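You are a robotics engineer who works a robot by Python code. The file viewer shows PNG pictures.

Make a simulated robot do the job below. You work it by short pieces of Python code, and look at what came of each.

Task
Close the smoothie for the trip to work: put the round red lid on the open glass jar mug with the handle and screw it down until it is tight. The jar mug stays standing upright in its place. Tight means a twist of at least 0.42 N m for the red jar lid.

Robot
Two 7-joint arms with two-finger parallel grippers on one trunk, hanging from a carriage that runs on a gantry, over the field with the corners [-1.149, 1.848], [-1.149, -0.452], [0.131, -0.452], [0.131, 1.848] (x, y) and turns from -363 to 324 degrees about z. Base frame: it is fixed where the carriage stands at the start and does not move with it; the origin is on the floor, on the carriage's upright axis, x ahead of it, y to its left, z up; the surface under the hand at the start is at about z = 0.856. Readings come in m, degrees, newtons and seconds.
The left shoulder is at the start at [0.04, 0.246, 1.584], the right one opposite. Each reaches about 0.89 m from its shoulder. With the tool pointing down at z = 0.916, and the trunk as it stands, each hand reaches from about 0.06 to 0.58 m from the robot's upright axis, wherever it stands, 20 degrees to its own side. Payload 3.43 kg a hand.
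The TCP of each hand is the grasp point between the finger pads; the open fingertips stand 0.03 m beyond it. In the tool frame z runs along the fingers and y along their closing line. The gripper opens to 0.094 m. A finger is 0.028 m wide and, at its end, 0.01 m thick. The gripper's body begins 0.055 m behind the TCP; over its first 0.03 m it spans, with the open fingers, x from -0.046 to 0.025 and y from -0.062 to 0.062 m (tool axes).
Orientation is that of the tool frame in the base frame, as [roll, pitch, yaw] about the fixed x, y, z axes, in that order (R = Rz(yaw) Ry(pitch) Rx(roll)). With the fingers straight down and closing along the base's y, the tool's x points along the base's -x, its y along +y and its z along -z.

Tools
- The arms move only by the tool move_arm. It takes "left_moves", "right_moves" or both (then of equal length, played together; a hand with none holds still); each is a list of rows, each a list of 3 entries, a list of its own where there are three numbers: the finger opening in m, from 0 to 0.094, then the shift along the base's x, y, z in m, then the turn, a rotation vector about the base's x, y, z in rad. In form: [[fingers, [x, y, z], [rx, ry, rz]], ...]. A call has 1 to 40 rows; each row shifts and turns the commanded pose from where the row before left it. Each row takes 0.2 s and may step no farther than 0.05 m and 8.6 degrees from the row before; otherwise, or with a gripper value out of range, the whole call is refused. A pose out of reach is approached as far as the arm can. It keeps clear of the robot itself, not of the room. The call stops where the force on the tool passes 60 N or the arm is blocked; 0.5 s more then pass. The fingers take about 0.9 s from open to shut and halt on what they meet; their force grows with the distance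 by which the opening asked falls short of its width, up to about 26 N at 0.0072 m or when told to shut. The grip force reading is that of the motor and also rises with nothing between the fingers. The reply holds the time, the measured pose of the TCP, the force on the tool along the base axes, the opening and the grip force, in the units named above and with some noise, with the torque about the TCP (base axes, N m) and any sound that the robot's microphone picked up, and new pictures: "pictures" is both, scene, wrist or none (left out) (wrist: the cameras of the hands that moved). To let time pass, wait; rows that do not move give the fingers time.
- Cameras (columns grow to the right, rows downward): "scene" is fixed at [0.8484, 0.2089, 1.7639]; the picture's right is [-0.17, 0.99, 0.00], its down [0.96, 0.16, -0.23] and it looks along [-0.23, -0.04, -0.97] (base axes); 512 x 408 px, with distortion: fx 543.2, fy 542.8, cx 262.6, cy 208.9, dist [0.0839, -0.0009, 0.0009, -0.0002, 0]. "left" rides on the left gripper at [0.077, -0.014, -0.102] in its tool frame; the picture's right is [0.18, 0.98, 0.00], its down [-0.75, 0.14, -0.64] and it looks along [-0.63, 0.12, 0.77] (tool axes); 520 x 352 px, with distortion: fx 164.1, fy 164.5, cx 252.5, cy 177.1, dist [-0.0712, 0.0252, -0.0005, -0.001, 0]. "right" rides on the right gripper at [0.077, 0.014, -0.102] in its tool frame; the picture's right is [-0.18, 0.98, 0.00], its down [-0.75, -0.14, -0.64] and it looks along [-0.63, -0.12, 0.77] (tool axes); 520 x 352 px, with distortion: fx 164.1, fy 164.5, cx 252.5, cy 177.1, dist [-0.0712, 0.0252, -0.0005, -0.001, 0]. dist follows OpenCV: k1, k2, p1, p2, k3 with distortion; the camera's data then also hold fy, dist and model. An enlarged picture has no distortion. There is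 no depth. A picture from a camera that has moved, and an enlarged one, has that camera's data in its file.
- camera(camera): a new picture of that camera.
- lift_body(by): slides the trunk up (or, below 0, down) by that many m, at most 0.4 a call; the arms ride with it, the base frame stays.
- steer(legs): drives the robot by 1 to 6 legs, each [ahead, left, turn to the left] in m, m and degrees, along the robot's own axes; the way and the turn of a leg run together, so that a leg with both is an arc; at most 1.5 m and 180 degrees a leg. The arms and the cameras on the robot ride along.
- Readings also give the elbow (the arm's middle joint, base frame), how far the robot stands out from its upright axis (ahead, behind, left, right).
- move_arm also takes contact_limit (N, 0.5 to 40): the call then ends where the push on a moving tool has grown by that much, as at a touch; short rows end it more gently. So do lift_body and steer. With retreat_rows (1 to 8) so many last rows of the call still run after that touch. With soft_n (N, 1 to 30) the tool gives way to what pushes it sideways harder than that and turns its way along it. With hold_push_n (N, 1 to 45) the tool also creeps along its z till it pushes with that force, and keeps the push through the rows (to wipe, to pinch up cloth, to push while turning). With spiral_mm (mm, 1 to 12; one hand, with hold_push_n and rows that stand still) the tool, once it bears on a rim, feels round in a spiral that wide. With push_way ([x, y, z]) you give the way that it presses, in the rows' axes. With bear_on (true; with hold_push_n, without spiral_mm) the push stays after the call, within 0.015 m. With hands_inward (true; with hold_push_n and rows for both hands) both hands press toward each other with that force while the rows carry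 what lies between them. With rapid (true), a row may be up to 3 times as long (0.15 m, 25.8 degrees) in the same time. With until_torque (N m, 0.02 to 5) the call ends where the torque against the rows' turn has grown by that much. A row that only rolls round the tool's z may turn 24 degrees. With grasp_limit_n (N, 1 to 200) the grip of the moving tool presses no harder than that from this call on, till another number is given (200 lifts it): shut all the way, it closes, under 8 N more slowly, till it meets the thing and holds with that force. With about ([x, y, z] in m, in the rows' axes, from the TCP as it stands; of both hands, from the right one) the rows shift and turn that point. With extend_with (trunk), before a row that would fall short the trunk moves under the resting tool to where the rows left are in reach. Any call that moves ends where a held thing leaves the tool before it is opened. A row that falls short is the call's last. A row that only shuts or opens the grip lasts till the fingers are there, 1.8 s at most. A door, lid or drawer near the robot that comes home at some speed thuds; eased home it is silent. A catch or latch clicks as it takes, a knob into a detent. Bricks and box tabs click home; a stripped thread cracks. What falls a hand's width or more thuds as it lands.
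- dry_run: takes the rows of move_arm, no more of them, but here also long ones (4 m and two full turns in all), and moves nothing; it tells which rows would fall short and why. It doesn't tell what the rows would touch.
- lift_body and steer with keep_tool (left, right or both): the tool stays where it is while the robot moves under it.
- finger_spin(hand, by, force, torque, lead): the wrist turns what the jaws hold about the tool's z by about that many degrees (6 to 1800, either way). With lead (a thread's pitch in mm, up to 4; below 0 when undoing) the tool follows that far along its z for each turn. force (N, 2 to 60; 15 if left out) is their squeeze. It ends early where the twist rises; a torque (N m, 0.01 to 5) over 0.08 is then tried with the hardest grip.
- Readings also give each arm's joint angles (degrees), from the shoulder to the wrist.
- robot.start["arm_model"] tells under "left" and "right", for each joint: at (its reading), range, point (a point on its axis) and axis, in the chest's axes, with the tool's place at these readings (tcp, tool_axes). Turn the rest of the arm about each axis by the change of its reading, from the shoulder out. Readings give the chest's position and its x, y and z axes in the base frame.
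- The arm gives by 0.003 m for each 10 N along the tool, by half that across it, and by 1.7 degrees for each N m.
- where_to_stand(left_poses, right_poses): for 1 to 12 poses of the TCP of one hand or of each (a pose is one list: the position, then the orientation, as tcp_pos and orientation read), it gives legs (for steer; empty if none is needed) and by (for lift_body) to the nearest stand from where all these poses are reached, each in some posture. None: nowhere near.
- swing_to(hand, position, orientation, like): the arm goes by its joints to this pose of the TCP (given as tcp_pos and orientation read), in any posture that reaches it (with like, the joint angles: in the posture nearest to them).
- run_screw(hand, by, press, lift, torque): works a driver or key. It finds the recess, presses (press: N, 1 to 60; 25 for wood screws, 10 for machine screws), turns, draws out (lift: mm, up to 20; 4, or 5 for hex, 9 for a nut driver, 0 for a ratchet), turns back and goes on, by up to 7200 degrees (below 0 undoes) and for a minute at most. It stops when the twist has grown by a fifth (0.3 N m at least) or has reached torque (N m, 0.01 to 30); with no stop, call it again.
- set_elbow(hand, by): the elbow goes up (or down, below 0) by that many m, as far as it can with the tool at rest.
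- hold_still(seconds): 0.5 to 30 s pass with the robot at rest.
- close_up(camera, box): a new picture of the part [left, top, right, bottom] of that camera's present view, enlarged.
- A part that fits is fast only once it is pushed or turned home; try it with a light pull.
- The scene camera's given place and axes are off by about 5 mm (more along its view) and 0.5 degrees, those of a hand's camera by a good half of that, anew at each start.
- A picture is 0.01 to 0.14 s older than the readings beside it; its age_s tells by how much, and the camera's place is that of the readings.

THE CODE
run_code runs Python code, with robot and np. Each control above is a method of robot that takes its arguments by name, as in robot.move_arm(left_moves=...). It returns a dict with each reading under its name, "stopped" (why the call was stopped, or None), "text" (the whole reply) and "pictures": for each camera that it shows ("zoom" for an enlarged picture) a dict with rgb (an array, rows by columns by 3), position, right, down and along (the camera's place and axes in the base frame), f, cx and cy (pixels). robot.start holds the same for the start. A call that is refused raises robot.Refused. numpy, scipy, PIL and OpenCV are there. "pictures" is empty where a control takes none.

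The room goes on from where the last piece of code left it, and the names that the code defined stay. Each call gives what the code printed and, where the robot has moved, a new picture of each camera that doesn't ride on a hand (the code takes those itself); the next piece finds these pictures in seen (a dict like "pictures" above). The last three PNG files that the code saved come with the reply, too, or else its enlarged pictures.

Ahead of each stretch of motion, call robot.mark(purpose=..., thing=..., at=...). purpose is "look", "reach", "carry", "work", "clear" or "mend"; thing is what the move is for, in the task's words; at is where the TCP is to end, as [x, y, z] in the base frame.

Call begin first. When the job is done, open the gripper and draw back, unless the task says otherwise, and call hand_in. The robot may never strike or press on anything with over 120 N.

Request:
begin()

```text
The code runs in /workdir/runs/start0.
t: 0.0
left_tcp_pos: [0.5338, 0.355, 1.1195]
left_orientation: [180.0, 0.0, -179.9]
left_force: [0.3, 0.3, -0.7]
left_moment: [0.01, -0.01, 0.04]
left_grip_width: 0.0939
left_gripper_force: 0.0
left_joint angles: [19.6, 4.8, 9.7, 80.2, 6.8, -100.4, -17.4]
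left_elbow: [0.1833, 0.2798, 1.2754]
right_tcp_pos: [0.5381, -0.0399, 1.1306]
right_orientation: [-180.0, 0.0, 180.0]
right_force: [0.0, -0.1, -0.3]
right_moment: [-0.03, 0.0, -0.01]
right_grip_width: 0.094
right_gripper_force: 0.1
right_joint angles: [24.5, -9.8, -20.0, 73.0, -1.4, -99.3, 23.5]
right_elbow: [0.2066, -0.1778, 1.2928]
trunk travel left (down, up): [-0.737, 0.044]
robot x, y, heading: [-0.0049, -0.0026, 0.2]
stands out: [0.589, 0.094, 0.417, 0.312]
chest position: [-0.0006, -0.0009, 1.5837]
chest axes: [[1.0, 0.0, 0.0], [0.0, 1.0, 0.0], [0.0, 0.0, 1.0]]
at 0 s; pictures: scene
```

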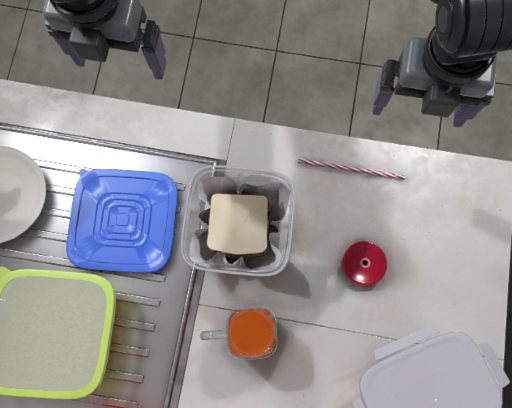

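```python
import json
from PIL import Image
print(robot.start.keys())
print(json.dumps(robot.start['arm_model'], default=lambda o: np.array(o).tolist()))
p=robot.start['pictures']['scene']
print({k:v for k,v in p.items() if k!='rgb'})
def save(p,name,s=1):
    im=Image.fromarray(p['rgb'].astype(np.uint8))
    if s!=1: im=im.resize((int(im.width*s),int(im.height*s)),Image.LANCZOS)
    im.save(name)
z1=robot.close_up(camera='scene',box=[190,290,300,378])['pictures']['zoom']
z2=robot.close_up(camera='scene',box=[320,228,410,300])['pictures']['zoom']
print({k:v for k,v in z1.items() if k!='rgb'}, z1['rgb'].shape)
save(z1,'a.png');save(z2,'b.png');save(p,'c.png',2)
```

```text
dict_keys(['stopped', 'text', 't', 'left_tcp_pos', 'left_orientation', 'left_force', 'left_moment', 'left_grip_width', 'left_gripper_force', 'left_joint angles', 'left_elbow', 'right_tcp_pos', 'right_orientation', 'right_force', 'right_moment', 'right_grip_width', 'right_gripper_force', 'right_joint angles', 'right_elbow', 'trunk travel left (down, up)', 'robot x, y, heading', 'stands out', 'chest position', 'chest axes', 'pictures', 'arm_model'])
{"left": {"at": [19.62, 4.81, 9.69, 80.19, 6.79, -100.41, -17.42], "range": [[-66.0, 170.0], [-23.0, 147.0], [-147.0, 147.0], [2.0, 144.0], [-84.0, 84.0], [-115.0, 115.0], [-172.0, 172.0]], "point": [[0.04, 0.1732, 0.0], [0.04, 0.2462, 0.0], [0.074, 0.2547, -0.0954], [0.1823, 0.2799, -0.3072], [0.4614, 0.3324, -0.2872], [0.5348, 0.3554, -0.2731], [0.5348, 0.3554, -0.3281]], "axis": [[0.0, -1.0, 0.0], [0.9419, 0.0, 0.3358], [-0.3346, -0.0839, 0.9386], [0.1864, -0.9822, -0.0214], [-0.1724, -0.0541, 0.9835], [0.2994, -0.9541, 0.0], [0.0, 0.0, 1.0]], "slides": [false, false, false, false, false, false, false], "tcp": [0.5348, 0.3554, -0.4631], "tool_axes": [[-1.0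, -0.0001, 0.0], [-0.0001, 1.0, 0.0], [0.0, 0.0, -1.0]]}, "right": {"at": [24.52, -9.81, -19.97, 73.04, -1.37, -99.34, 23.52], "range": [[-66.0, 170.0], [-23.0, 147.0], [-147.0, 147.0], [2.0, 144.0], [-84.0, 84.0], [-115.0, 115.0], [-172.0, 172.0]], "point": [[0.04, -0.1732, 0.0], [0.04, -0.2462, 0.0], [0.0816, -0.2289, -0.0911], [0.2045, -0.1779, -0.2899], [0.4679, -0.0707, -0.2748], [0.5386, -0.04, -0.2621], [0.5386, -0.04, -0.3171]], "axis": [[0.0, -1.0, 0.0], [-0.9098, 0.0, -0.415], [0.409, 0.1704, -0.8965], [0.3772, -0.9261, -0.0039], [0.1488, 0.0648, -0.9867], [0.399, -0.9169, 0.0], [0.0, 0.0, -1.0]], "slides": [false, false, false, false, false, false, false], "tcp": [0.5386, -0.04, -0.4521], "tool_axes": [[-1.0, 0.0001, 0.0], [0.0001, 1.0, 0.0], [0.0, 0.0, -1.0]]}}
{'position': array([0.8484, 0.2089, 1.7639]), 'right': array([-0.1678,  0.9858,  0.    ]), 'down': array([ 0.9592,  0.1633, -0.2306]), 'along': array([-0.2274, -0.0387, -0.973 ]), 'f': 543.2, 'cx': 262.6, 'cy': 208.9, 'fy': 542.8, 'dist': array([ 0.0839, -0.0009,  0.0009, -0.0002,  0.    ]), 'model': 'radial', 'age_s': 0.087}
{'position': array([0.8484, 0.2089, 1.7639]), 'right': array([-0.1678,  0.9858,  0.    ]), 'down': array([ 0.9592,  0.1633, -0.2306]), 'along': array([-0.2274, -0.0387, -0.973 ]), 'f': 2536.6, 'cx': 337.7, 'cy': -375.7, 'age_s': 0.087} (410, 512, 3)
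at 0 s; pictures: a.png, b.png, c.png
```

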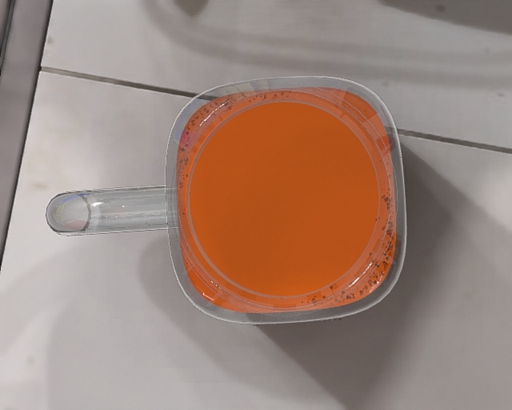

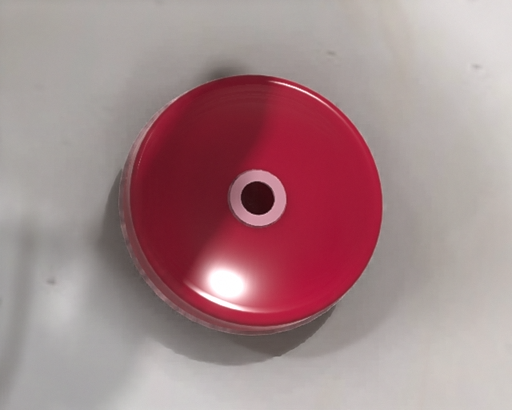

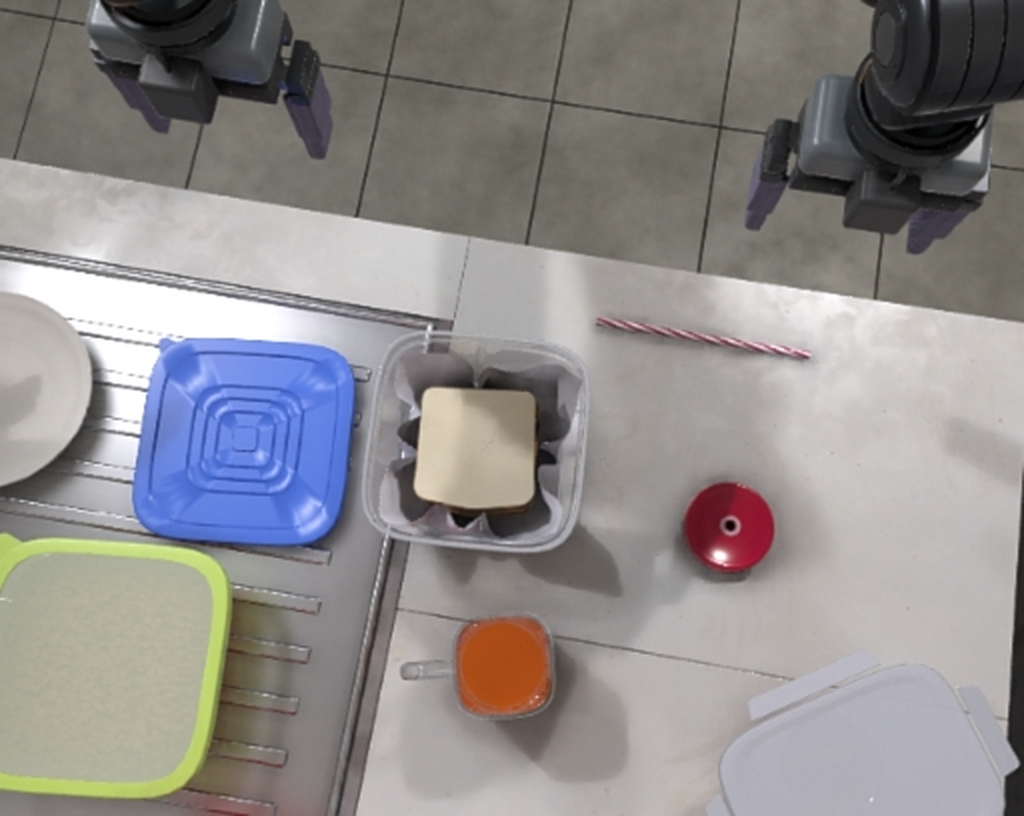

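```python
pl=robot.camera(camera='left')['pictures']['left']
pr=robot.camera(camera='right')['pictures']['right']
for q in (pl,pr): print({k:v for k,v in q.items() if k!='rgb'})
save(pl,'a.png',2);save(pr,'b.png',2)
import cv2
def ray(p,u,v):
    fx=p['f'];fy=p.get('fy',fx)
    if 'dist' in p and p['dist'] is not None:
        K=np.array([[fx,0,p['cx']],[0,fy,p['cy']],[0,0,1.]])
        x,y=cv2.undistortPointsIter(np.array([[[u,v]]],float),K,np.array(p['dist'],float),None,None,(3,100,1e-9))[0,0]
    else:
        x=(u-p['cx'])/fx;y=(v-p['cy'])/fy
    d=np.array(p['right'])*x+np.array(p['down'])*y+np.array(p['along'])
    return d/np.linalg.norm(d)
def atz(p,u,v,z):
    d=ray(p,u,v);o=np.array(p['position']);return o+d*(z-o[2])/d[2]
def proj(p,X):
    X=np.atleast_2d(X)-np.array(p['position'])
    c=np.stack([X@p['right'],X@p['down'],X@p['along']],1)
    x=c[:,0]/c[:,2];y=c[:,1]/c[:,2]
    if 'dist' in p and p['dist'] is not None:
        k1,k2,p1,p2,k3=p['dist'];r2=x*x+y*y;s=1+k1*r2+k2*r2**2+k3*r2**3
        x,y=x*s+2*p1*x*y+p2*(r2+2*x*x),y*s+p1*(r2+2*y*y)+2*p2*x*y
    return np.stack([x*p['f']+p['cx'],y*p.get('fy',p['f'])+p['cy']],1)
for z in (.856,.875,.9,.96,1.0):
    print(z,atz(z1,287,200,z),atz(z2,257,198,z), np.linalg.norm(atz(z2,132,198,z)-atz(z2,382,198,z)),np.linalg.norm(atz(z1,166,200,z)-atz(z1,406,200,z)))
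```

```text
{'position': array([0.4573, 0.3411, 1.2227]), 'right': array([-0.1845,  0.9828, -0.001 ]), 'down': array([0.754 , 0.1422, 0.6413]), 'along': array([ 0.6304,  0.1176, -0.7673]), 'f': 164.1, 'cx': 252.5, 'cy': 177.1, 'fy': 164.5, 'dist': array([-0.0712,  0.0252, -0.0005, -0.001 ,  0.    ]), 'model': 'radial', 'age_s': 0.053}
{'position': array([ 0.4624, -0.0257,  1.233 ]), 'right': array([1.826e-01, 9.832e-01, 1.000e-04]), 'down': array([ 0.7543, -0.1401,  0.6414]), 'along': array([ 0.6306, -0.117 , -0.7672]), 'f': 164.1, 'cx': 252.5, 'cy': 177.1, 'fy': 164.5, 'dist': array([-0.0712,  0.0252, -0.0005, -0.001 ,  0.    ]), 'model': 'radial', 'age_s': 0.049}
0.856 [0.84277851 0.1900029  0.856     ] [0.6987503  0.35720858 0.856     ] 0.07361132954342815 0.08377643848179472
0.875 [0.84289615 0.19039837 0.875     ] [0.70188208 0.35410486 0.875     ] 0.07207083470773579 0.0820232141937078
0.9 [0.84305094 0.19091872 0.9       ] [0.70600285 0.35002103 0.9       ] 0.0700438678186669 0.07971634013043555
0.96 [0.84342245 0.19216756 0.96      ] [0.71589268 0.34021982 0.96      ] 0.06517914728490133 0.07417984237858219
1.0 [0.84367012 0.19300013 1.        ] [0.72248591 0.33368568 1.        ] 0.06193600026239104 0.07048884387734661
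at 0 s; pictures: a.png, b.png
```

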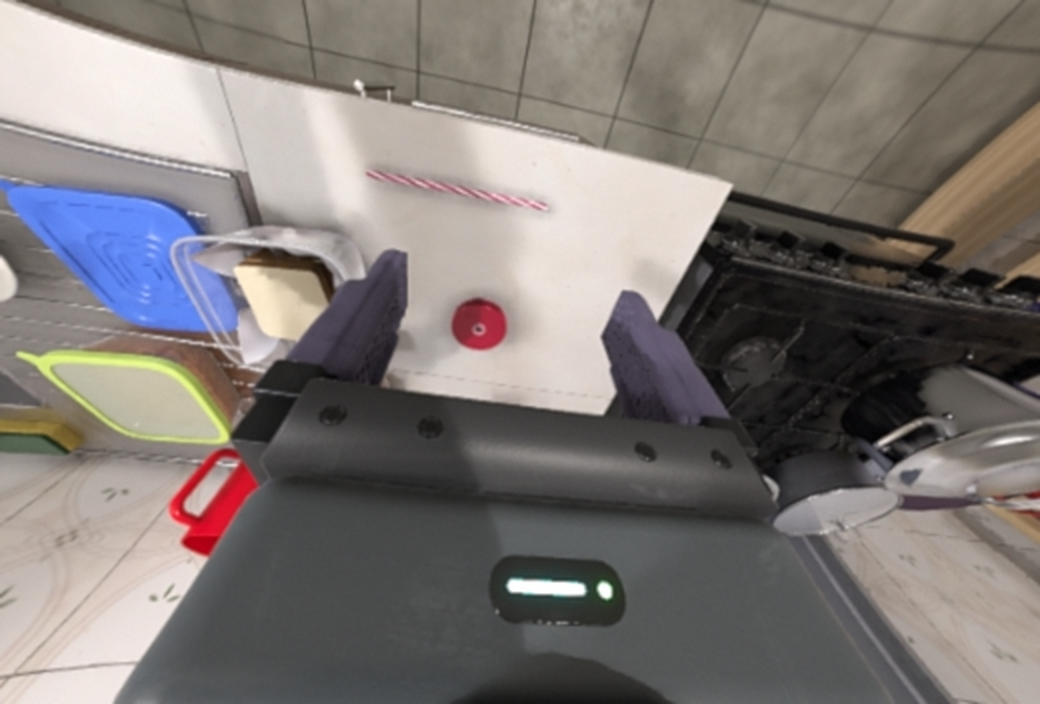

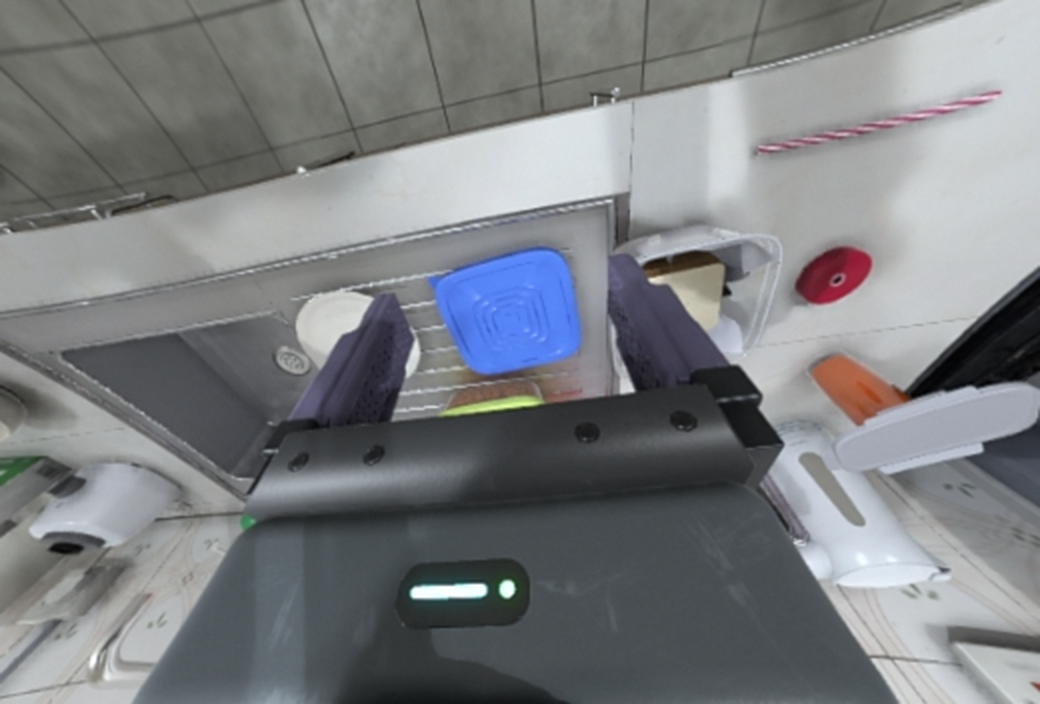

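```python
print(proj(pl,[[.843,.19,.856],[.843,.19,.98]]),proj(pr,[[.843,.19,.856],[.843,.19,.98]]))
zl=robot.close_up(camera='left',box=[200,135,280,189])['pictures']['zoom']
zr=robot.close_up(camera='right',box=[380,110,460,164])['pictures']['zoom']
zr2=robot.close_up(camera='right',box=[280,100,520,300])['pictures']['zoom']
save(zl,'a.png',2);save(zr,'b.png',2);save(zr2,'c.png',2)
print(zl['rgb'].shape,zr['rgb'].shape,zr2['rgb'].shape)
```

```text
[[182.30091285 188.04309535]
 [166.85032373 221.52537534]] [[342.1934624  181.88636337]
 [361.77821551 213.88982961]]
(353, 520, 3) (353, 520, 3) (353, 520, 3)
at 0 s; pictures: a.png, b.png, c.png
```

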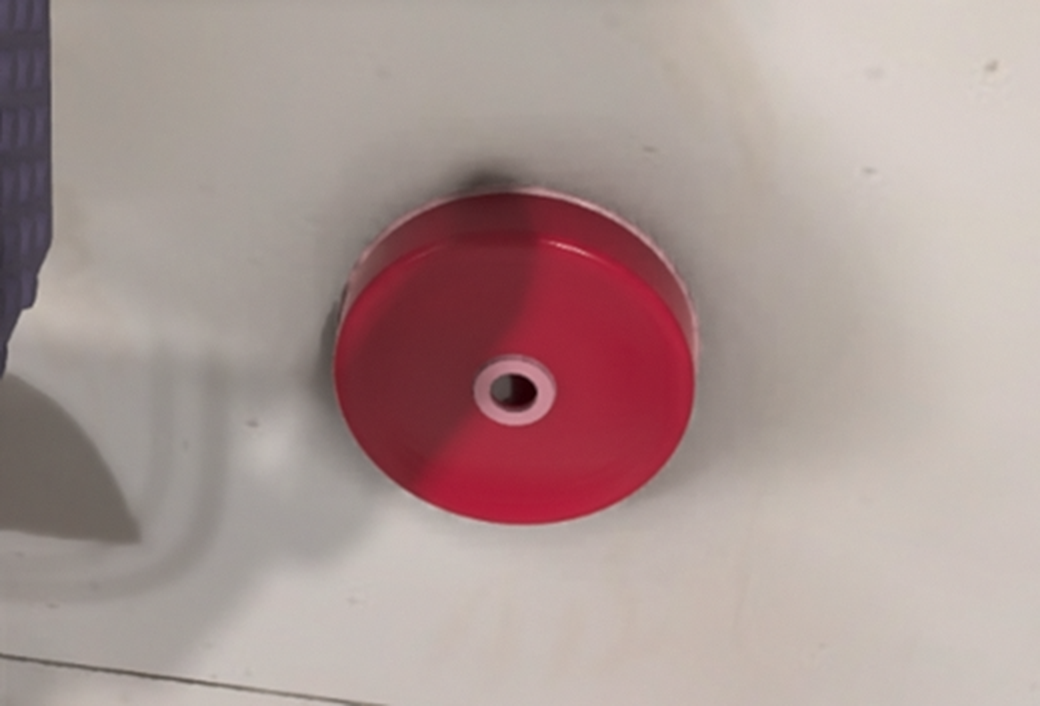

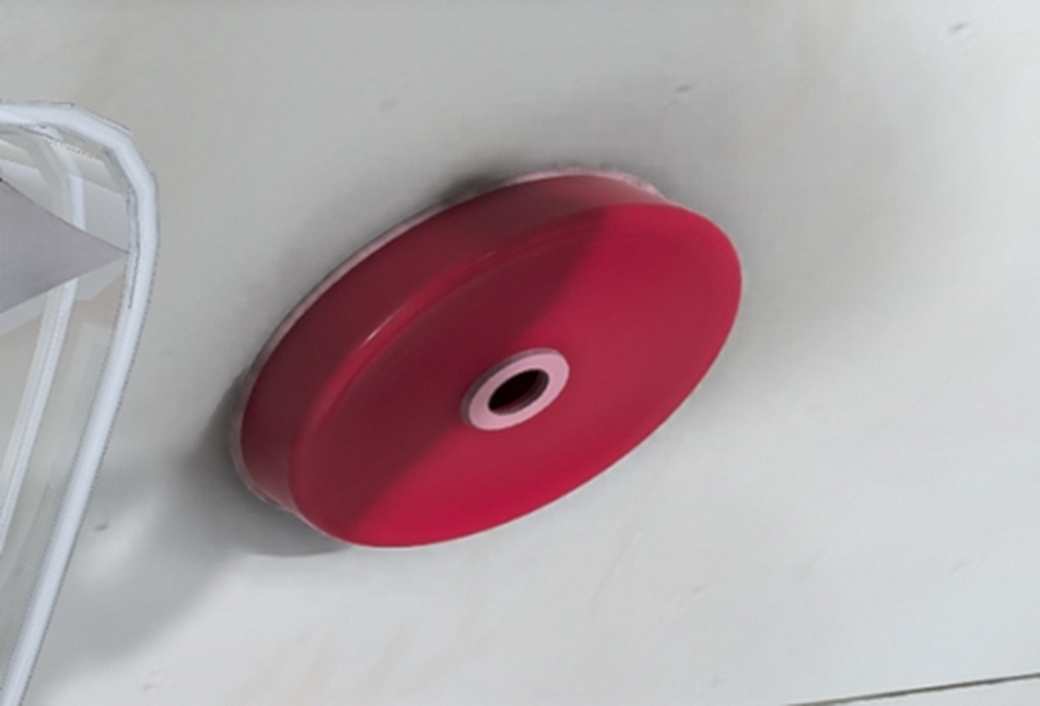

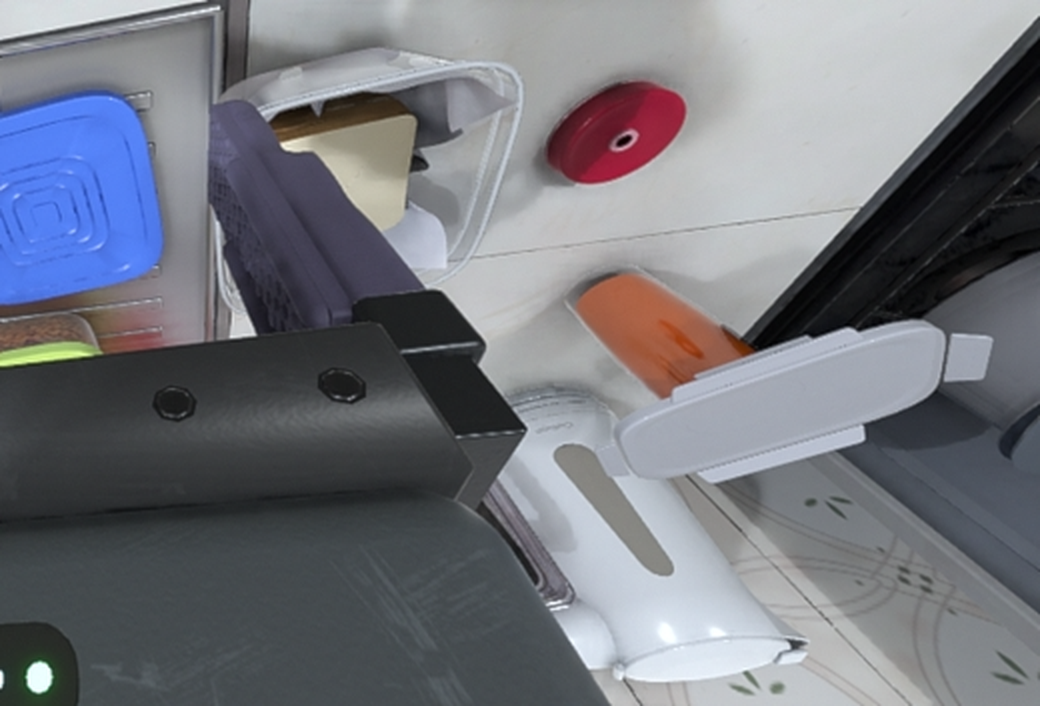

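```python
def tri(obs):
    A=np.zeros((3,3));b=np.zeros(3);R=[]
    for p,u,v in obs:
        d=ray(p,u,v);o=np.array(p['position']);M=np.eye(3)-np.outer(d,d);A+=M;b+=M@o;R.append((M,o))
    X=np.linalg.solve(A,b)
    return X.round(4),[round(float(np.linalg.norm(M@(X-o))),4) for M,o in R]
ps=robot.start['pictures']['scene']
print('lid hole',tri([(z2,257.5,198),(zl,514/2,392/2),(zr,518/2,391/2)]), tri([(zl,514/2,392/2),(zr,518/2,391/2)]))
print('speck',tri([(zl,992/2,68/2),(zr,959/2,28/2)]), tri([(zl,650/2,150/2),(zr,684/2,90/2)]), tri([(zl,252/2,423/2),(zr,101/2,526/2)]),tri([(zl,252/2,423/2),(zr,101/2,526/2),(z2,50,281)]))
print('straw',tri([(ps,299,160.5),(pl,367/2,173/2),(pr,757/2,151/2)]),tri([(ps,405,178),(pl,548/2,208/2),(pr,1001/2,94/2)]))
print('glass base',atz(zr2,605/2,295/2,.856))
print('kettle base',atz(zr2,550/2,390/2,.856),atz(zr2,615/2,420/2,.856))
for z in (.95,.98,1.0,1.02,1.04):
    print(z,[atz(zr2,u/2,v/2,z).round(3)[:2] for u,v in [(620,430),(650,478),(930,322),(935,385),(672,388),(850,327)]],[atz(ps,u/2,v/2,z).round(3)[:2] for u,v in [(722,755),(925,665),(748,700),(868,650)]])
# sandwich box rim
for z in (.90,.92,.94,.96):
    print(z,atz(zr2,515/2,70/2,z).round(3),atz(ps,583/2,355/2,z).round(3),atz(ps,555/2,545/2,z).round(3),atz(ps,370/2,520/2,z).round(3))
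print('green',tri([(ps,225/2,570/2),(pl,195/2,360/2)]),tri([(ps,190/2,785/2),(pl,228/2,440/2)]))
z3=robot.close_up(camera='scene',box=[60,230,300,408])['pictures']['zoom']
save(z3,'a.png',2)
zl2=robot.close_up(camera='left',box=[0,100,220,290])['pictures']['zoom']
save(zl2,'b.png',2)
```

```text
lid hole (array([0.707 , 0.3513, 0.879 ]), [0.0049, 0.0021, 0.0065]) (array([0.7142, 0.3535, 0.8714]), [0.0024, 0.0024])
speck (array([0.66  , 0.4406, 0.8287]), [0.015, 0.015]) (array([0.664 , 0.3726, 0.8538]), [0.0026, 0.0026]) (array([0.7461, 0.2991, 0.8531]), [0.0023, 0.0023]) (array([0.7381, 0.2978, 0.8611]), [0.0024, 0.0065, 0.0048])
straw (array([0.5475, 0.2177, 0.8651]), [0.0057, 0.0009, 0.0064]) (array([0.5481, 0.4025, 0.8673]), [0.0038, 0.0014, 0.0051])
glass base [0.89690318 0.4303513  0.856     ]
kettle base [1.0404169  0.43722848 0.856     ] [1.11419713 0.53329031 0.856     ]
0.95 [array([0.969, 0.405]), array([1.063, 0.473]), array([0.861, 0.561]), array([0.946, 0.626]), array([0.912, 0.418]), array([0.856, 0.508])] [array([0.877, 0.356]), array([0.79 , 0.491]), array([0.837, 0.369]), array([0.787, 0.45 ])]
0.98 [array([0.915, 0.36 ]), array([1.   , 0.421]), array([0.819, 0.499]), array([0.895, 0.557]), array([0.864, 0.371]), array([0.815, 0.451])] [array([0.876, 0.35 ]), array([0.792, 0.481]), array([0.837, 0.364]), array([0.789, 0.441])]
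1.0 [array([0.879, 0.329]), array([0.957, 0.385]), array([0.791, 0.457]), array([0.861, 0.511]), array([0.832, 0.34 ]), array([0.787, 0.414])] [array([0.876, 0.347]), array([0.794, 0.474]), array([0.838, 0.36 ]), array([0.791, 0.436])]
1.02 [array([0.844, 0.299]), array([0.915, 0.35 ]), array([0.762, 0.416]), array([0.827, 0.465]), array([0.801, 0.309]), array([0.759, 0.376])] [array([0.875, 0.343]), array([0.795, 0.467]), array([0.838, 0.356]), array([0.792, 0.43 ])]
1.04 [array([0.808, 0.268]), array([0.872, 0.315]), array([0.734, 0.374]), array([0.792, 0.419]), array([0.769, 0.277]), array([0.731, 0.338])] [array([0.874, 0.339]), array([0.797, 0.46 ]), array([0.838, 0.352]), array([0.794, 0.424])]
0.9 [0.633 0.237 0.9  ] [0.586 0.213 0.9  ] [0.745 0.215 0.9  ] [0.75  0.067 0.9  ]
0.92 [0.623 0.222 0.92 ] [0.592 0.213 0.92 ] [0.747 0.215 0.92 ] [0.752 0.07  0.92 ]
0.94 [0.613 0.206 0.94 ] [0.598 0.213 0.94 ] [0.75  0.215 0.94 ] [0.754 0.073 0.94 ]
0.96 [0.603 0.19  0.96 ] [0.604 0.212 0.96 ] [0.752 0.215 0.96 ] [0.757 0.076 0.96 ]
green (array([ 0.811 , -0.0317,  0.8981]), [0.0069, 0.0069]) (array([ 0.9625, -0.0176,  0.923 ]), [0.0005, 0.0005])
at 0 s; pictures: a.png, b.png
```

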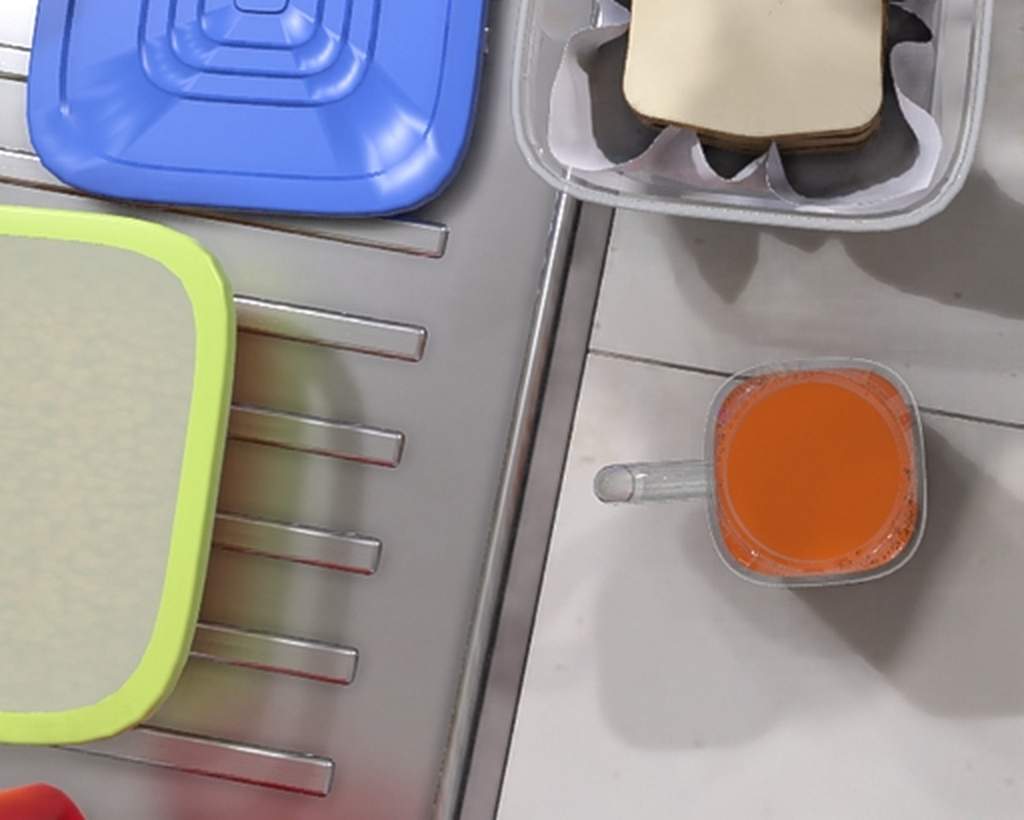

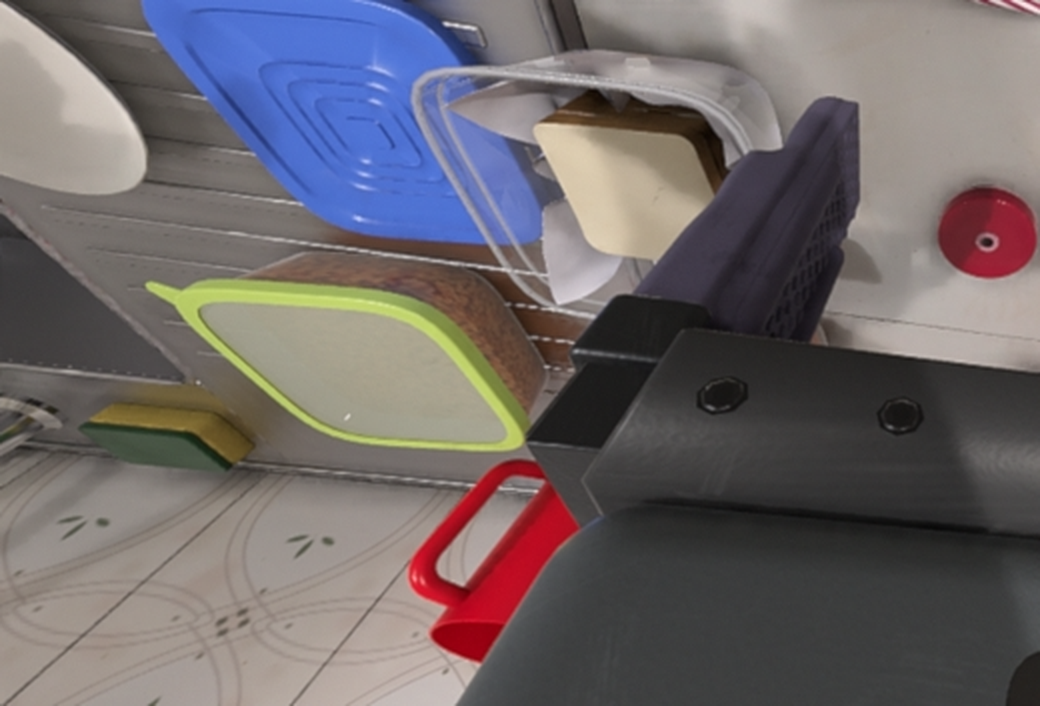

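```python
from scipy.spatial.transform import Rotation as Rot
from scipy.optimize import least_squares
AM=robot.start['arm_model']
def fk(hand,q,pts=False):
    m=AM[hand];R=np.eye(3);t=np.zeros(3);P=[]
    for i in range(7):
        a=np.array(m['axis'][i]);a=a/np.linalg.norm(a);c=np.array(m['point'][i])
        P.append(R@c+t)
        Ri=Rot.from_rotvec(a*np.radians(q[i]-m['at'][i])).as_matrix()
        t=R@(c-Ri@c)+t;R=R@Ri
    p=R@np.array(m['tcp'])+t;T=R@np.array(m['tool_axes']).T
    return (p,T,np.array(P)) if pts else (p,T)
def ik(hand,p,T,chest,head=0,q0=None):
    Rc=Rot.from_euler('z',head,degrees=True).as_matrix()
    pc=Rc.T@(np.array(p)-chest);Tc=Rc.T@T
    m=AM[hand];rg=np.array(m['range']);q0=np.array(m['at'] if q0 is None else q0,float)
    def f(q):
        a,B=fk(hand,q);return np.r_[(a-pc)*1000,Rot.from_matrix(B@Tc.T).as_rotvec()*200,(q-q0)*0.003]
    s=least_squares(f,np.clip(q0,rg[:,0]+1.1,rg[:,1]-1.1),bounds=(rg[:,0]+1,rg[:,1]-1),max_nfev=60)
    return s.x.round(0),round(float(np.linalg.norm(s.fun[:6])),1)
def toolR(heading,pitch,roll=0):
    h=np.radians(heading);t=np.radians(pitch)
    z=np.array([np.cos(h)*np.cos(t),np.sin(h)*np.cos(t),-np.sin(t)]);y=np.array([-np.sin(h),np.cos(h),0]);x=np.cross(y,z)
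    return np.stack([x,y,z],1)@Rot.from_euler('z',roll,degrees=True).as_matrix()
def eul(T): return Rot.from_matrix(T).as_euler('xyz',degrees=True)
print(atz(z1,68,214,.93),atz(z1,47,215,.93),atz(z1,287,200,.95))
bar=np.array([.861,.121,.925])
for cz in (1.22,1.30):
  for cy in (0.0,0.05):
    ch=np.array([.128,cy,cz])
    print(ch,'L jar',ik('left',[.846,.192,.995],toolR(0,90),ch),'L above',ik('left',[.846,.192,1.04],toolR(0,90),ch),'L lid',ik('left',[.71,.353,.888],toolR(0,90),ch))
    for h in (50,60,70):
        T=toolR(h,35);print('   R',h,ik('right',bar-0.018*T[:,2],T,ch,q0=[60,0,0,40,-40,-20,0]))
T=toolR(60,35)
print(robot.where_to_stand(left_poses=[[.846,.192,.995,180,0,180],[.846,.192,1.04,180,0,180],[.71,.353,.888,180,0,180]],right_poses=[list(bar-0.018*T[:,2])+list(eul(T))]*3)['text'])
```

```text
[0.85931109 0.12316306 0.93      ] [0.86074557 0.11659427 0.93      ] [0.84336053 0.19195942 0.95      ]
[0.128 0.    1.22 ] L jar (array([  67.,   -4.,   -4.,   38.,    8., -106.,   -2.]), 0.0) L above (array([  71.,   -4.,   -4.,   39.,    8., -110.,   -2.]), 0.0) L lid (array([  32.,    6.,    9.,   82.,   -0., -114.,  -11.]), 4.0)
   R 50 (array([ 52.,  -9., -22.,  47., -38., -35.,  17.]), 0.0)
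   R 60 (array([ 61.,  -9., -24.,  30., -48., -24.,  14.]), 0.0)
   R 70 (array([ 79., -10., -94.,  15., -34.,  34.,  60.]), 0.0)
[0.128 0.05  1.22 ] L jar (array([  69.,   -8.,   -5.,   34.,    9., -104.,    1.]), 0.0) L above (array([  73.,   -8.,   -5.,   35.,    9., -108.,    2.]), 0.0) L lid (array([  31.,    3.,    5.,   84.,   -0., -114.,   -6.]), 6.9)
   R 50 (array([ 48.,  -6., -15.,  53., -44., -39.,  16.]), 0.0)
   R 60 (array([ 56.,  -6., -11.,  39., -53., -33.,   9.]), 0.0)
   R 70 (array([ 68., -10.,  12.,  12., -51., -42., -22.]), 0.0)
[0.128 0.    1.3  ] L jar (array([ 64.,  -5.,  -3.,  32.,   8., -96.,  -2.]), 0.0) L above (array([  65.,   -4.,   -4.,   36.,    8., -102.,   -2.]), 0.0) L lid (array([  29.,    6.,    8.,   74.,    7., -104.,  -16.]), 0.0)
   R 50 (array([ 52., -10., -26.,  32., -32., -23.,  11.]), 0.0)
   R 60 (array([ 70., -12., -88.,  13., -27.,  23.,  58.]), 0.0)
   R 70 (array([  71.,  -13., -125.,   10.,   -0.,   41.,   93.]), 10.0)
[0.128 0.05  1.3  ] L jar (array([ 67.,  -9.,  -4.,  26.,   7., -93.,   2.]), 0.0) L above (array([  67.,   -9.,   -5.,   32.,    9., -100.,    1.]), 0.0) L lid (array([  28.,    4.,    3.,   76.,    8., -105.,  -12.]), 0.0)
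   R 50 (array([ 46.,  -8., -15.,  42., -37., -30.,   4.]), 0.0)
   R 60 (array([ 61.,  -7., -18.,  16., -46., -17.,  -1.]), 0.0)
   R 70 (array([ 64., -16.,  50.,  10.,  -8., -55., -81.]), 0.0)
legs: None
by: None
at 0 s; pictures: scene
```

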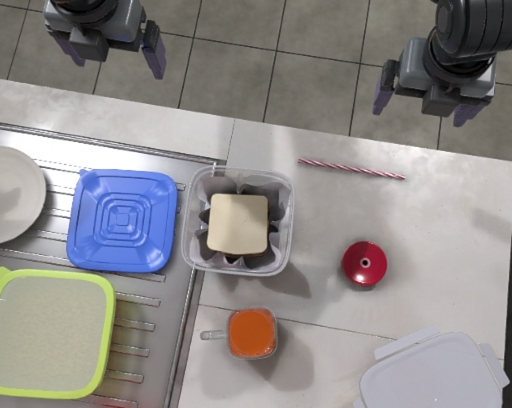

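```python
LJ=[.846,.192,.995,180,0,180]
print('L jar',robot.where_to_stand(left_poses=[LJ])['text'])
print('L lid',robot.where_to_stand(left_poses=[[.71,.353,.888,180,0,180]])['text'])
for h,t in ((30,30),(40,30),(50,30),(50,40),(60,30),(60,40)):
    T=toolR(h,t);RP=list(bar-0.018*T[:,2])+list(eul(T))
    print(h,t,repr(robot.where_to_stand(right_poses=[RP])['text']),'| both',repr(robot.where_to_stand(left_poses=[LJ],right_poses=[RP])['text']))
# emulate the stand by shifting the targets relative to the present chest
st=robot.start
def Rof(o): return Rot.from_euler('xyz',o,degrees=True).as_matrix()
for ch in ([.128,.02,1.25],[.128,.04,1.22]):
  off=np.array(st['chest position'])-np.array(ch)
  for h in (50,60):
    T=toolR(h,35);pR=bar-0.018*T[:,2]+off
    r=robot.dry_run(left_moves=[[.094,list(np.array(LJ[:3])+off-st['left_tcp_pos']),[0,0,0]]],right_moves=[[.05,list(pR-st['right_tcp_pos']),list(Rot.from_matrix(T@Rof(st['right_orientation']).T).as_rotvec())]])
    print(ch,h,r['text'])
```

```text
L jar legs: [[0.1282, 0.0, 0.0], [0.0, 0.0, -30.0]]
by: -0.4
L lid legs: [[0.1282, 0.0, 0.0]]
by: -0.4
30 30 'legs: [[0.1282, 0.0, 0.0], [0.0, 0.0, 15.0]]\nby: -0.4' | both 'legs: [[0.1282, 0.075, 0.0], [0.0, 0.0, -15.0]]\nby: -0.4'
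40 30 'legs: [[0.1282, 0.15, 0.0], [0.0, 0.0, 15.0]]\nby: -0.3' | both 'legs: [[0.1282, 0.075, 0.0], [0.0, 0.0, -15.0]]\nby: -0.4'
50 30 'legs: [[0.1282, 0.075, 0.0], [0.0, 0.0, 15.0]]\nby: -0.4' | both 'legs: [[0.1282, 0.15, 0.0], [0.0, 0.0, -15.0]]\nby: -0.5'
50 40 'legs: [[0.1282, 0.075, 0.0], [0.0, 0.0, 15.0]]\nby: -0.4' | both 'legs: [[0.1282, 0.15, 0.0], [0.0, 0.0, -15.0]]\nby: -0.5'
60 30 'legs: [[0.1282, 0.075, 0.0], [0.0, 0.0, 15.0]]\nby: -0.5' | both 'legs: None\nby: None'
60 40 'legs: [[0.1282, 0.075, 0.0], [0.0, 0.0, 30.0]]\nby: -0.3' | both 'legs: None\nby: None'
[0.128, 0.02, 1.25] 50 every row is in reach
[0.128, 0.02, 1.25] 60 every row is in reach
[0.128, 0.04, 1.22] 50 every row is in reach
[0.128, 0.04, 1.22] 60 every row is in reach
at 0 s; pictures: scene
```

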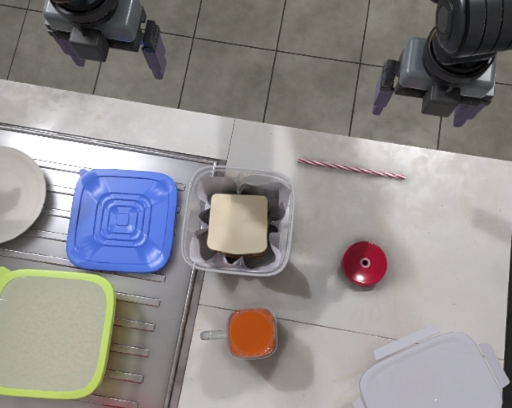

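```python
for cz in (1.22,1.26):
 for hd in (0,-3):
  for cy in (0.0,0.04,0.08):
    ch=np.array([.128,cy,cz])
    T=toolR(58,35)
    print(ch,hd,'L',ik('left',[.85,.192,.99],toolR(0,90),ch,hd),'R',ik('right',bar+[.004,0,0]-0.018*T[:,2],T,ch,hd,q0=[60,0,0,40,-40,-20,0]))
print(atz(ps,880/2,232/2,1.185),atz(ps,880/2,232/2,1.21))
print(atz(ps,175/2,120/2,1.195),atz(ps,175/2,120/2,1.22))
```

```text
[0.128 0.    1.22 ] 0 L (array([  68.,   -4.,   -4.,   35.,    8., -104.,   -2.]), 0.0) R (array([ 60.,  -9., -23.,  32., -46., -26.,  14.]), 0.0)
[0.128 0.04  1.22 ] 0 L (array([  70.,   -8.,   -5.,   32.,    8., -102.,    1.]), 0.0) R (array([ 56.,  -6., -15.,  39., -50., -32.,  11.]), 0.0)
[0.128 0.08  1.22 ] 0 L (array([ 73., -11.,  -5.,  25.,   7., -99.,   5.]), 0.0) R (array([ 53.,  -5.,  -8.,  43., -54., -36.,   8.]), 0.0)
[0.128 0.    1.22 ] -3 L (array([  64.,   -1.,   -4.,   44.,    9., -108.,   -3.]), 0.0) R (array([ 72., -12., -52.,  18., -44.,  -1.,  33.]), 0.0)
[0.128 0.04  1.22 ] -3 L (array([  65.,   -4.,   -5.,   41.,   10., -107.,   -0.]), 0.0) R (array([ 61.,  -9., -20.,  29., -49., -25.,  11.]), 0.0)
[0.128 0.08  1.22 ] -3 L (array([  67.,   -8.,   -6.,   37.,   10., -105.,    3.]), 0.0) R (array([ 57.,  -8., -10.,  35., -52., -33.,   6.]), 0.0)
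[0.128 0.    1.26 ] 0 L (array([ 66.,  -5.,  -3.,  33.,   8., -99.,  -2.]), 0.0) R (array([ 63., -10., -30.,  21., -43., -15.,  14.]), 0.0)
[0.128 0.04  1.26 ] 0 L (array([ 68.,  -8.,  -4.,  29.,   8., -97.,   1.]), 0.0) R (array([ 56.,  -7., -16.,  32., -46., -27.,   6.]), 0.0)
[0.128 0.08  1.26 ] 0 L (array([ 73., -11.,  -4.,  20.,   6., -93.,   6.]), 0.0) R (array([ 53.,  -5.,  -8.,  37., -51., -32.,   3.]), 0.0)
[0.128 0.    1.26 ] -3 L (array([  62.,   -1.,   -3.,   42.,    9., -103.,   -3.]), 0.0) R (array([ 74., -15., -87.,  13., -30.,  21.,  60.]), 0.0)
[0.128 0.04  1.26 ] -3 L (array([  63.,   -5.,   -5.,   39.,   10., -102.,   -0.]), 0.0) R (array([ 67., -10., -36.,  15., -45.,  -8.,  16.]), 0.0)
[0.128 0.08  1.26 ] -3 L (array([  65.,   -8.,   -5.,   34.,   10., -100.,    3.]), 0.0) R (array([ 58.,  -7., -14.,  27., -49., -26.,   2.]), 0.0)
[0.57308215 0.36521903 1.185     ] [0.58497185 0.35846834 1.21      ]
[ 0.5774697  -0.03861129  1.195     ] [ 0.58937559 -0.02773454  1.22      ]
at 0 s; pictures: none, as the robot has not moved
```

```python
robot.mark(purpose='reach',thing='round red lid',at=[.711,.352,.889])
r=robot.steer(legs=[[0.13,0.03,0]]);print(r['text'])
r=robot.lift_body(by=-0.11);print(r['text'])
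S=r
pl1=robot.camera(camera='left')['pictures']['left']
pr1=robot.camera(camera='right')['pictures']['right']
def zoomat(cam,p,X,w):
    u,v=proj(p,X)[0];H,W=p['rgb'].shape[:2];h=w*H/W
    l=min(max(u-w/2,0),W-w);t=min(max(v-h/2,0),H-h)
    return robot.close_up(camera=cam,box=[int(l),int(t),int(l+w),int(t+h)])['pictures']['zoom']
zl1=zoomat('left',pl1,[.711,.352,.865],130)
save(pl1,'a.png',2);save(pr1,'b.png',2);save(zl1,'c.png',2)
```

```text
t: 1.6
left_tcp_pos: [0.6621, 0.3846, 1.1202]
left_orientation: [180.0, 0.0, -179.9]
left_force: [-0.3, -0.2, -0.3]
left_moment: [0.0, -0.04, 0.0]
left_grip_width: 0.0939
left_gripper_force: 0.2
left_joint angles: [19.6, 4.8, 9.7, 80.2, 6.8, -100.4, -17.4]
left_elbow: [0.3082, 0.3105, 1.2767]
right_tcp_pos: [0.6662, -0.0104, 1.1323]
right_orientation: [-180.0, 0.0, 180.0]
right_force: [-0.5, 0.5, 0.3]
right_moment: [0.0, -0.01, 0.0]
right_grip_width: 0.094
right_gripper_force: 0.1
right_joint angles: [24.5, -9.8, -20.0, 73.0, -1.4, -99.3, 23.5]
right_elbow: [0.3333, -0.1496, 1.2938]
trunk travel left (down, up): [-0.737, 0.044]
robot x, y, heading: [0.1318, 0.0324, -0.0]
stands out: [0.589, 0.094, 0.417, 0.312]
chest position: [0.1271, 0.0289, 1.583]
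chest axes: [[1.0, 0.0, -0.0002], [0.0, 1.0, -0.0001], [0.0002, 0.0001, 1.0]]
t: 3.5
left_tcp_pos: [0.6628, 0.3841, 1.0114]
left_orientation: [180.0, 0.0, -179.9]
left_force: [0.3, -0.1, 1.2]
left_moment: [0.0, 0.01, 0.03]
left_grip_width: 0.0939
left_gripper_force: 0.1
left_joint angles: [19.6, 4.8, 9.7, 80.2, 6.8, -100.5, -17.4]
left_elbow: [0.3097, 0.3112, 1.1683]
right_tcp_pos: [0.6672, -0.0099, 1.022]
right_orientation: [-180.0, 0.0, 180.0]
right_force: [-0.7, 0.5, -0.2]
right_moment: [-0.01, 0.03, 0.03]
right_grip_width: 0.094
right_gripper_force: 0.1
right_joint angles: [24.5, -9.8, -20.0, 73.0, -1.4, -99.4, 23.6]
right_elbow: [0.3359, -0.1505, 1.182]
trunk travel left (down, up): [-0.627, 0.154]
robot x, y, heading: [0.1321, 0.0325, -0.0]
stands out: [0.589, 0.094, 0.417, 0.312]
chest position: [0.127, 0.029, 1.473]
chest axes: [[1.0, 0.0, 0.0001], [0.0, 1.0, 0.0], [-0.0001, 0.0, 1.0]]
at 4 s; pictures: scene, a.png, b.png, c.png
```

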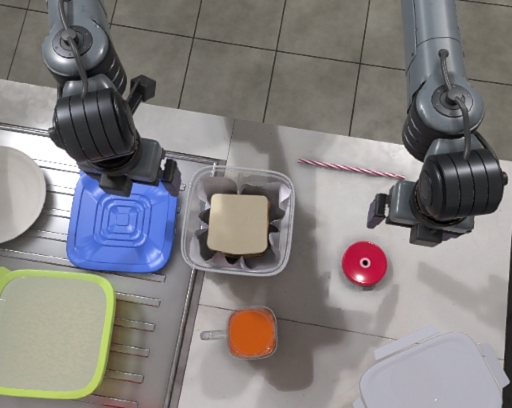

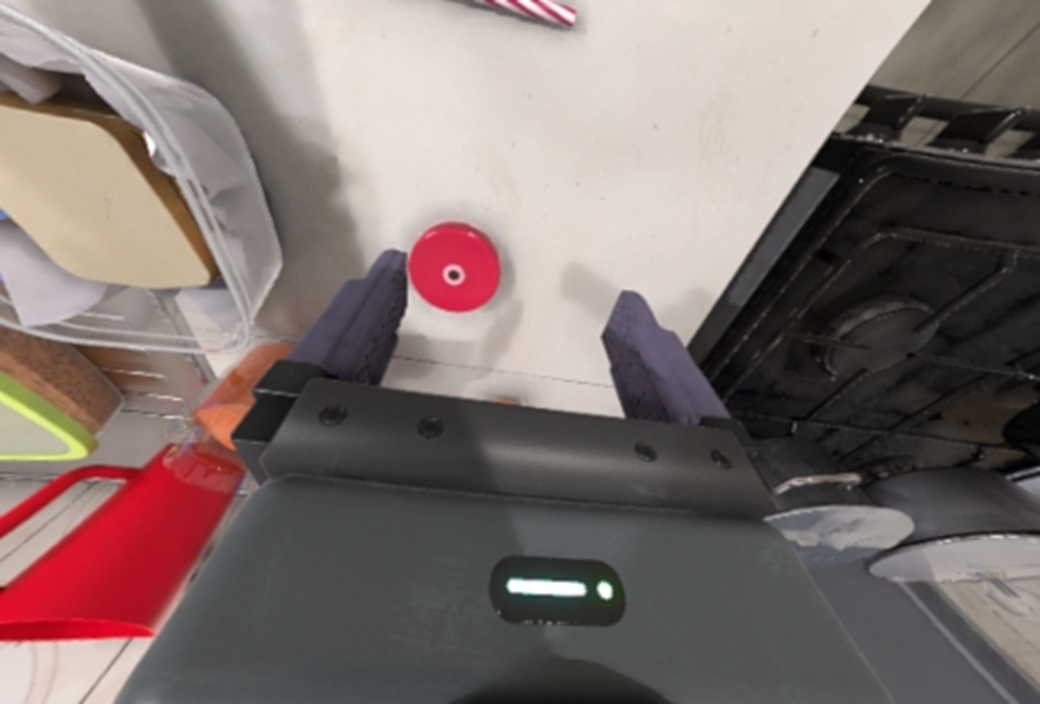

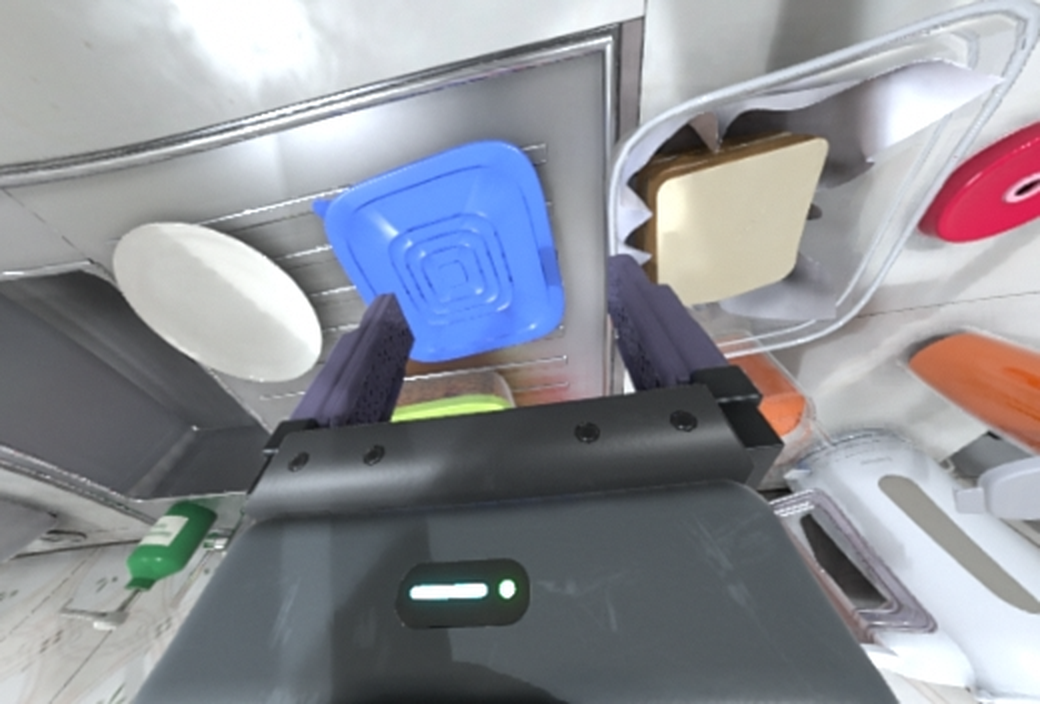

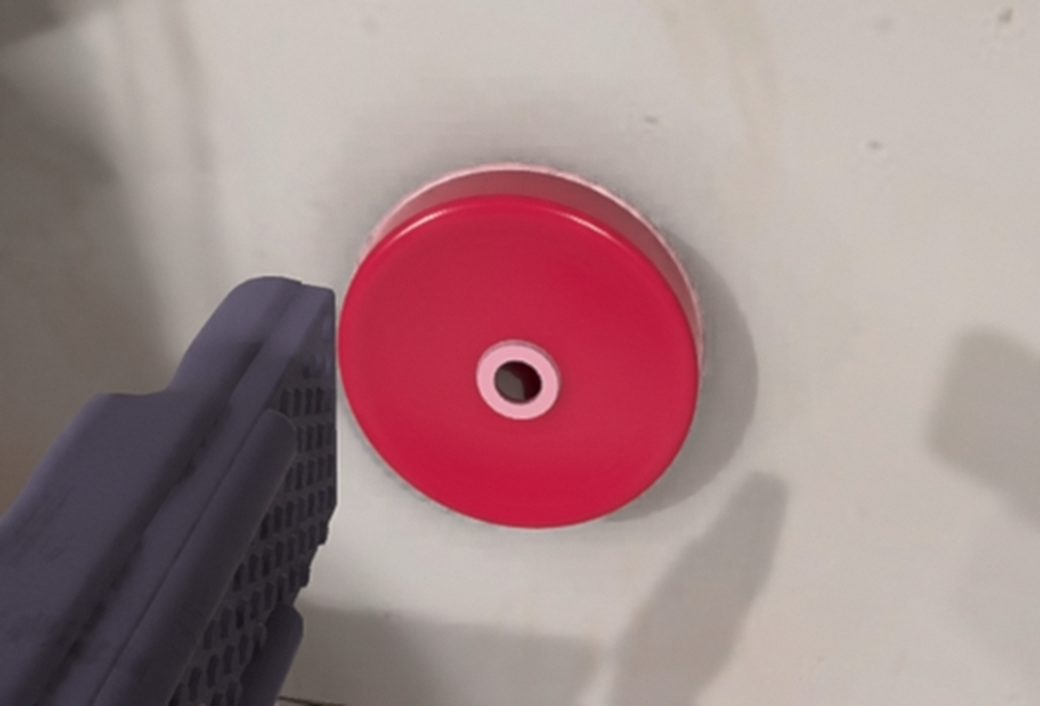

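```python
print(proj(ps,pr1['position']))
print('lid',tri([(zl,514/2,392/2),(zl1,518/2,382/2)]),tri([(zl,514/2,392/2),(zl1,518/2,382/2),(zr,518/2,391/2)]),atz(zl1,518/2,382/2,.875),atz(zl,514/2,392/2,.875))
print('specks',tri([(zl,650/2,150/2),(zl1,650/2,121/2)]),tri([(zl,869/2,172/2),(zl1,875/2,147/2)]),tri([(zl,992/2,68/2),(zl1,1006/2,16/2)]))
zlj=robot.close_up(camera='left',box=[45,160,185,255])['pictures']['zoom']
zrj=robot.close_up(camera='right',box=[320,155,460,250])['pictures']['zoom']
zs=robot.close_up(camera='scene',box=[20,50,220,210])['pictures']['zoom']
save(zlj,'a.png',2);save(zrj,'b.png',2);save(zs,'c.png',2)
```

```text
[[137.06610011 104.12309783]]
lid (array([0.7092, 0.352 , 0.8757]), [0.0015, 0.0015]) (array([0.7124, 0.3518, 0.8732]), [0.0026, 0.0016, 0.0029]) [0.71046739 0.35058075 0.875     ] [0.70862886 0.3532708  0.875     ]
specks (array([0.6613, 0.3709, 0.8545]), [0.0016, 0.0016]) (array([0.6592, 0.4151, 0.8515]), [0.0012, 0.0012]) (array([0.6319, 0.4325, 0.8531]), [0.0012, 0.0012])
at 4 s; pictures: a.png, b.png, c.png
```

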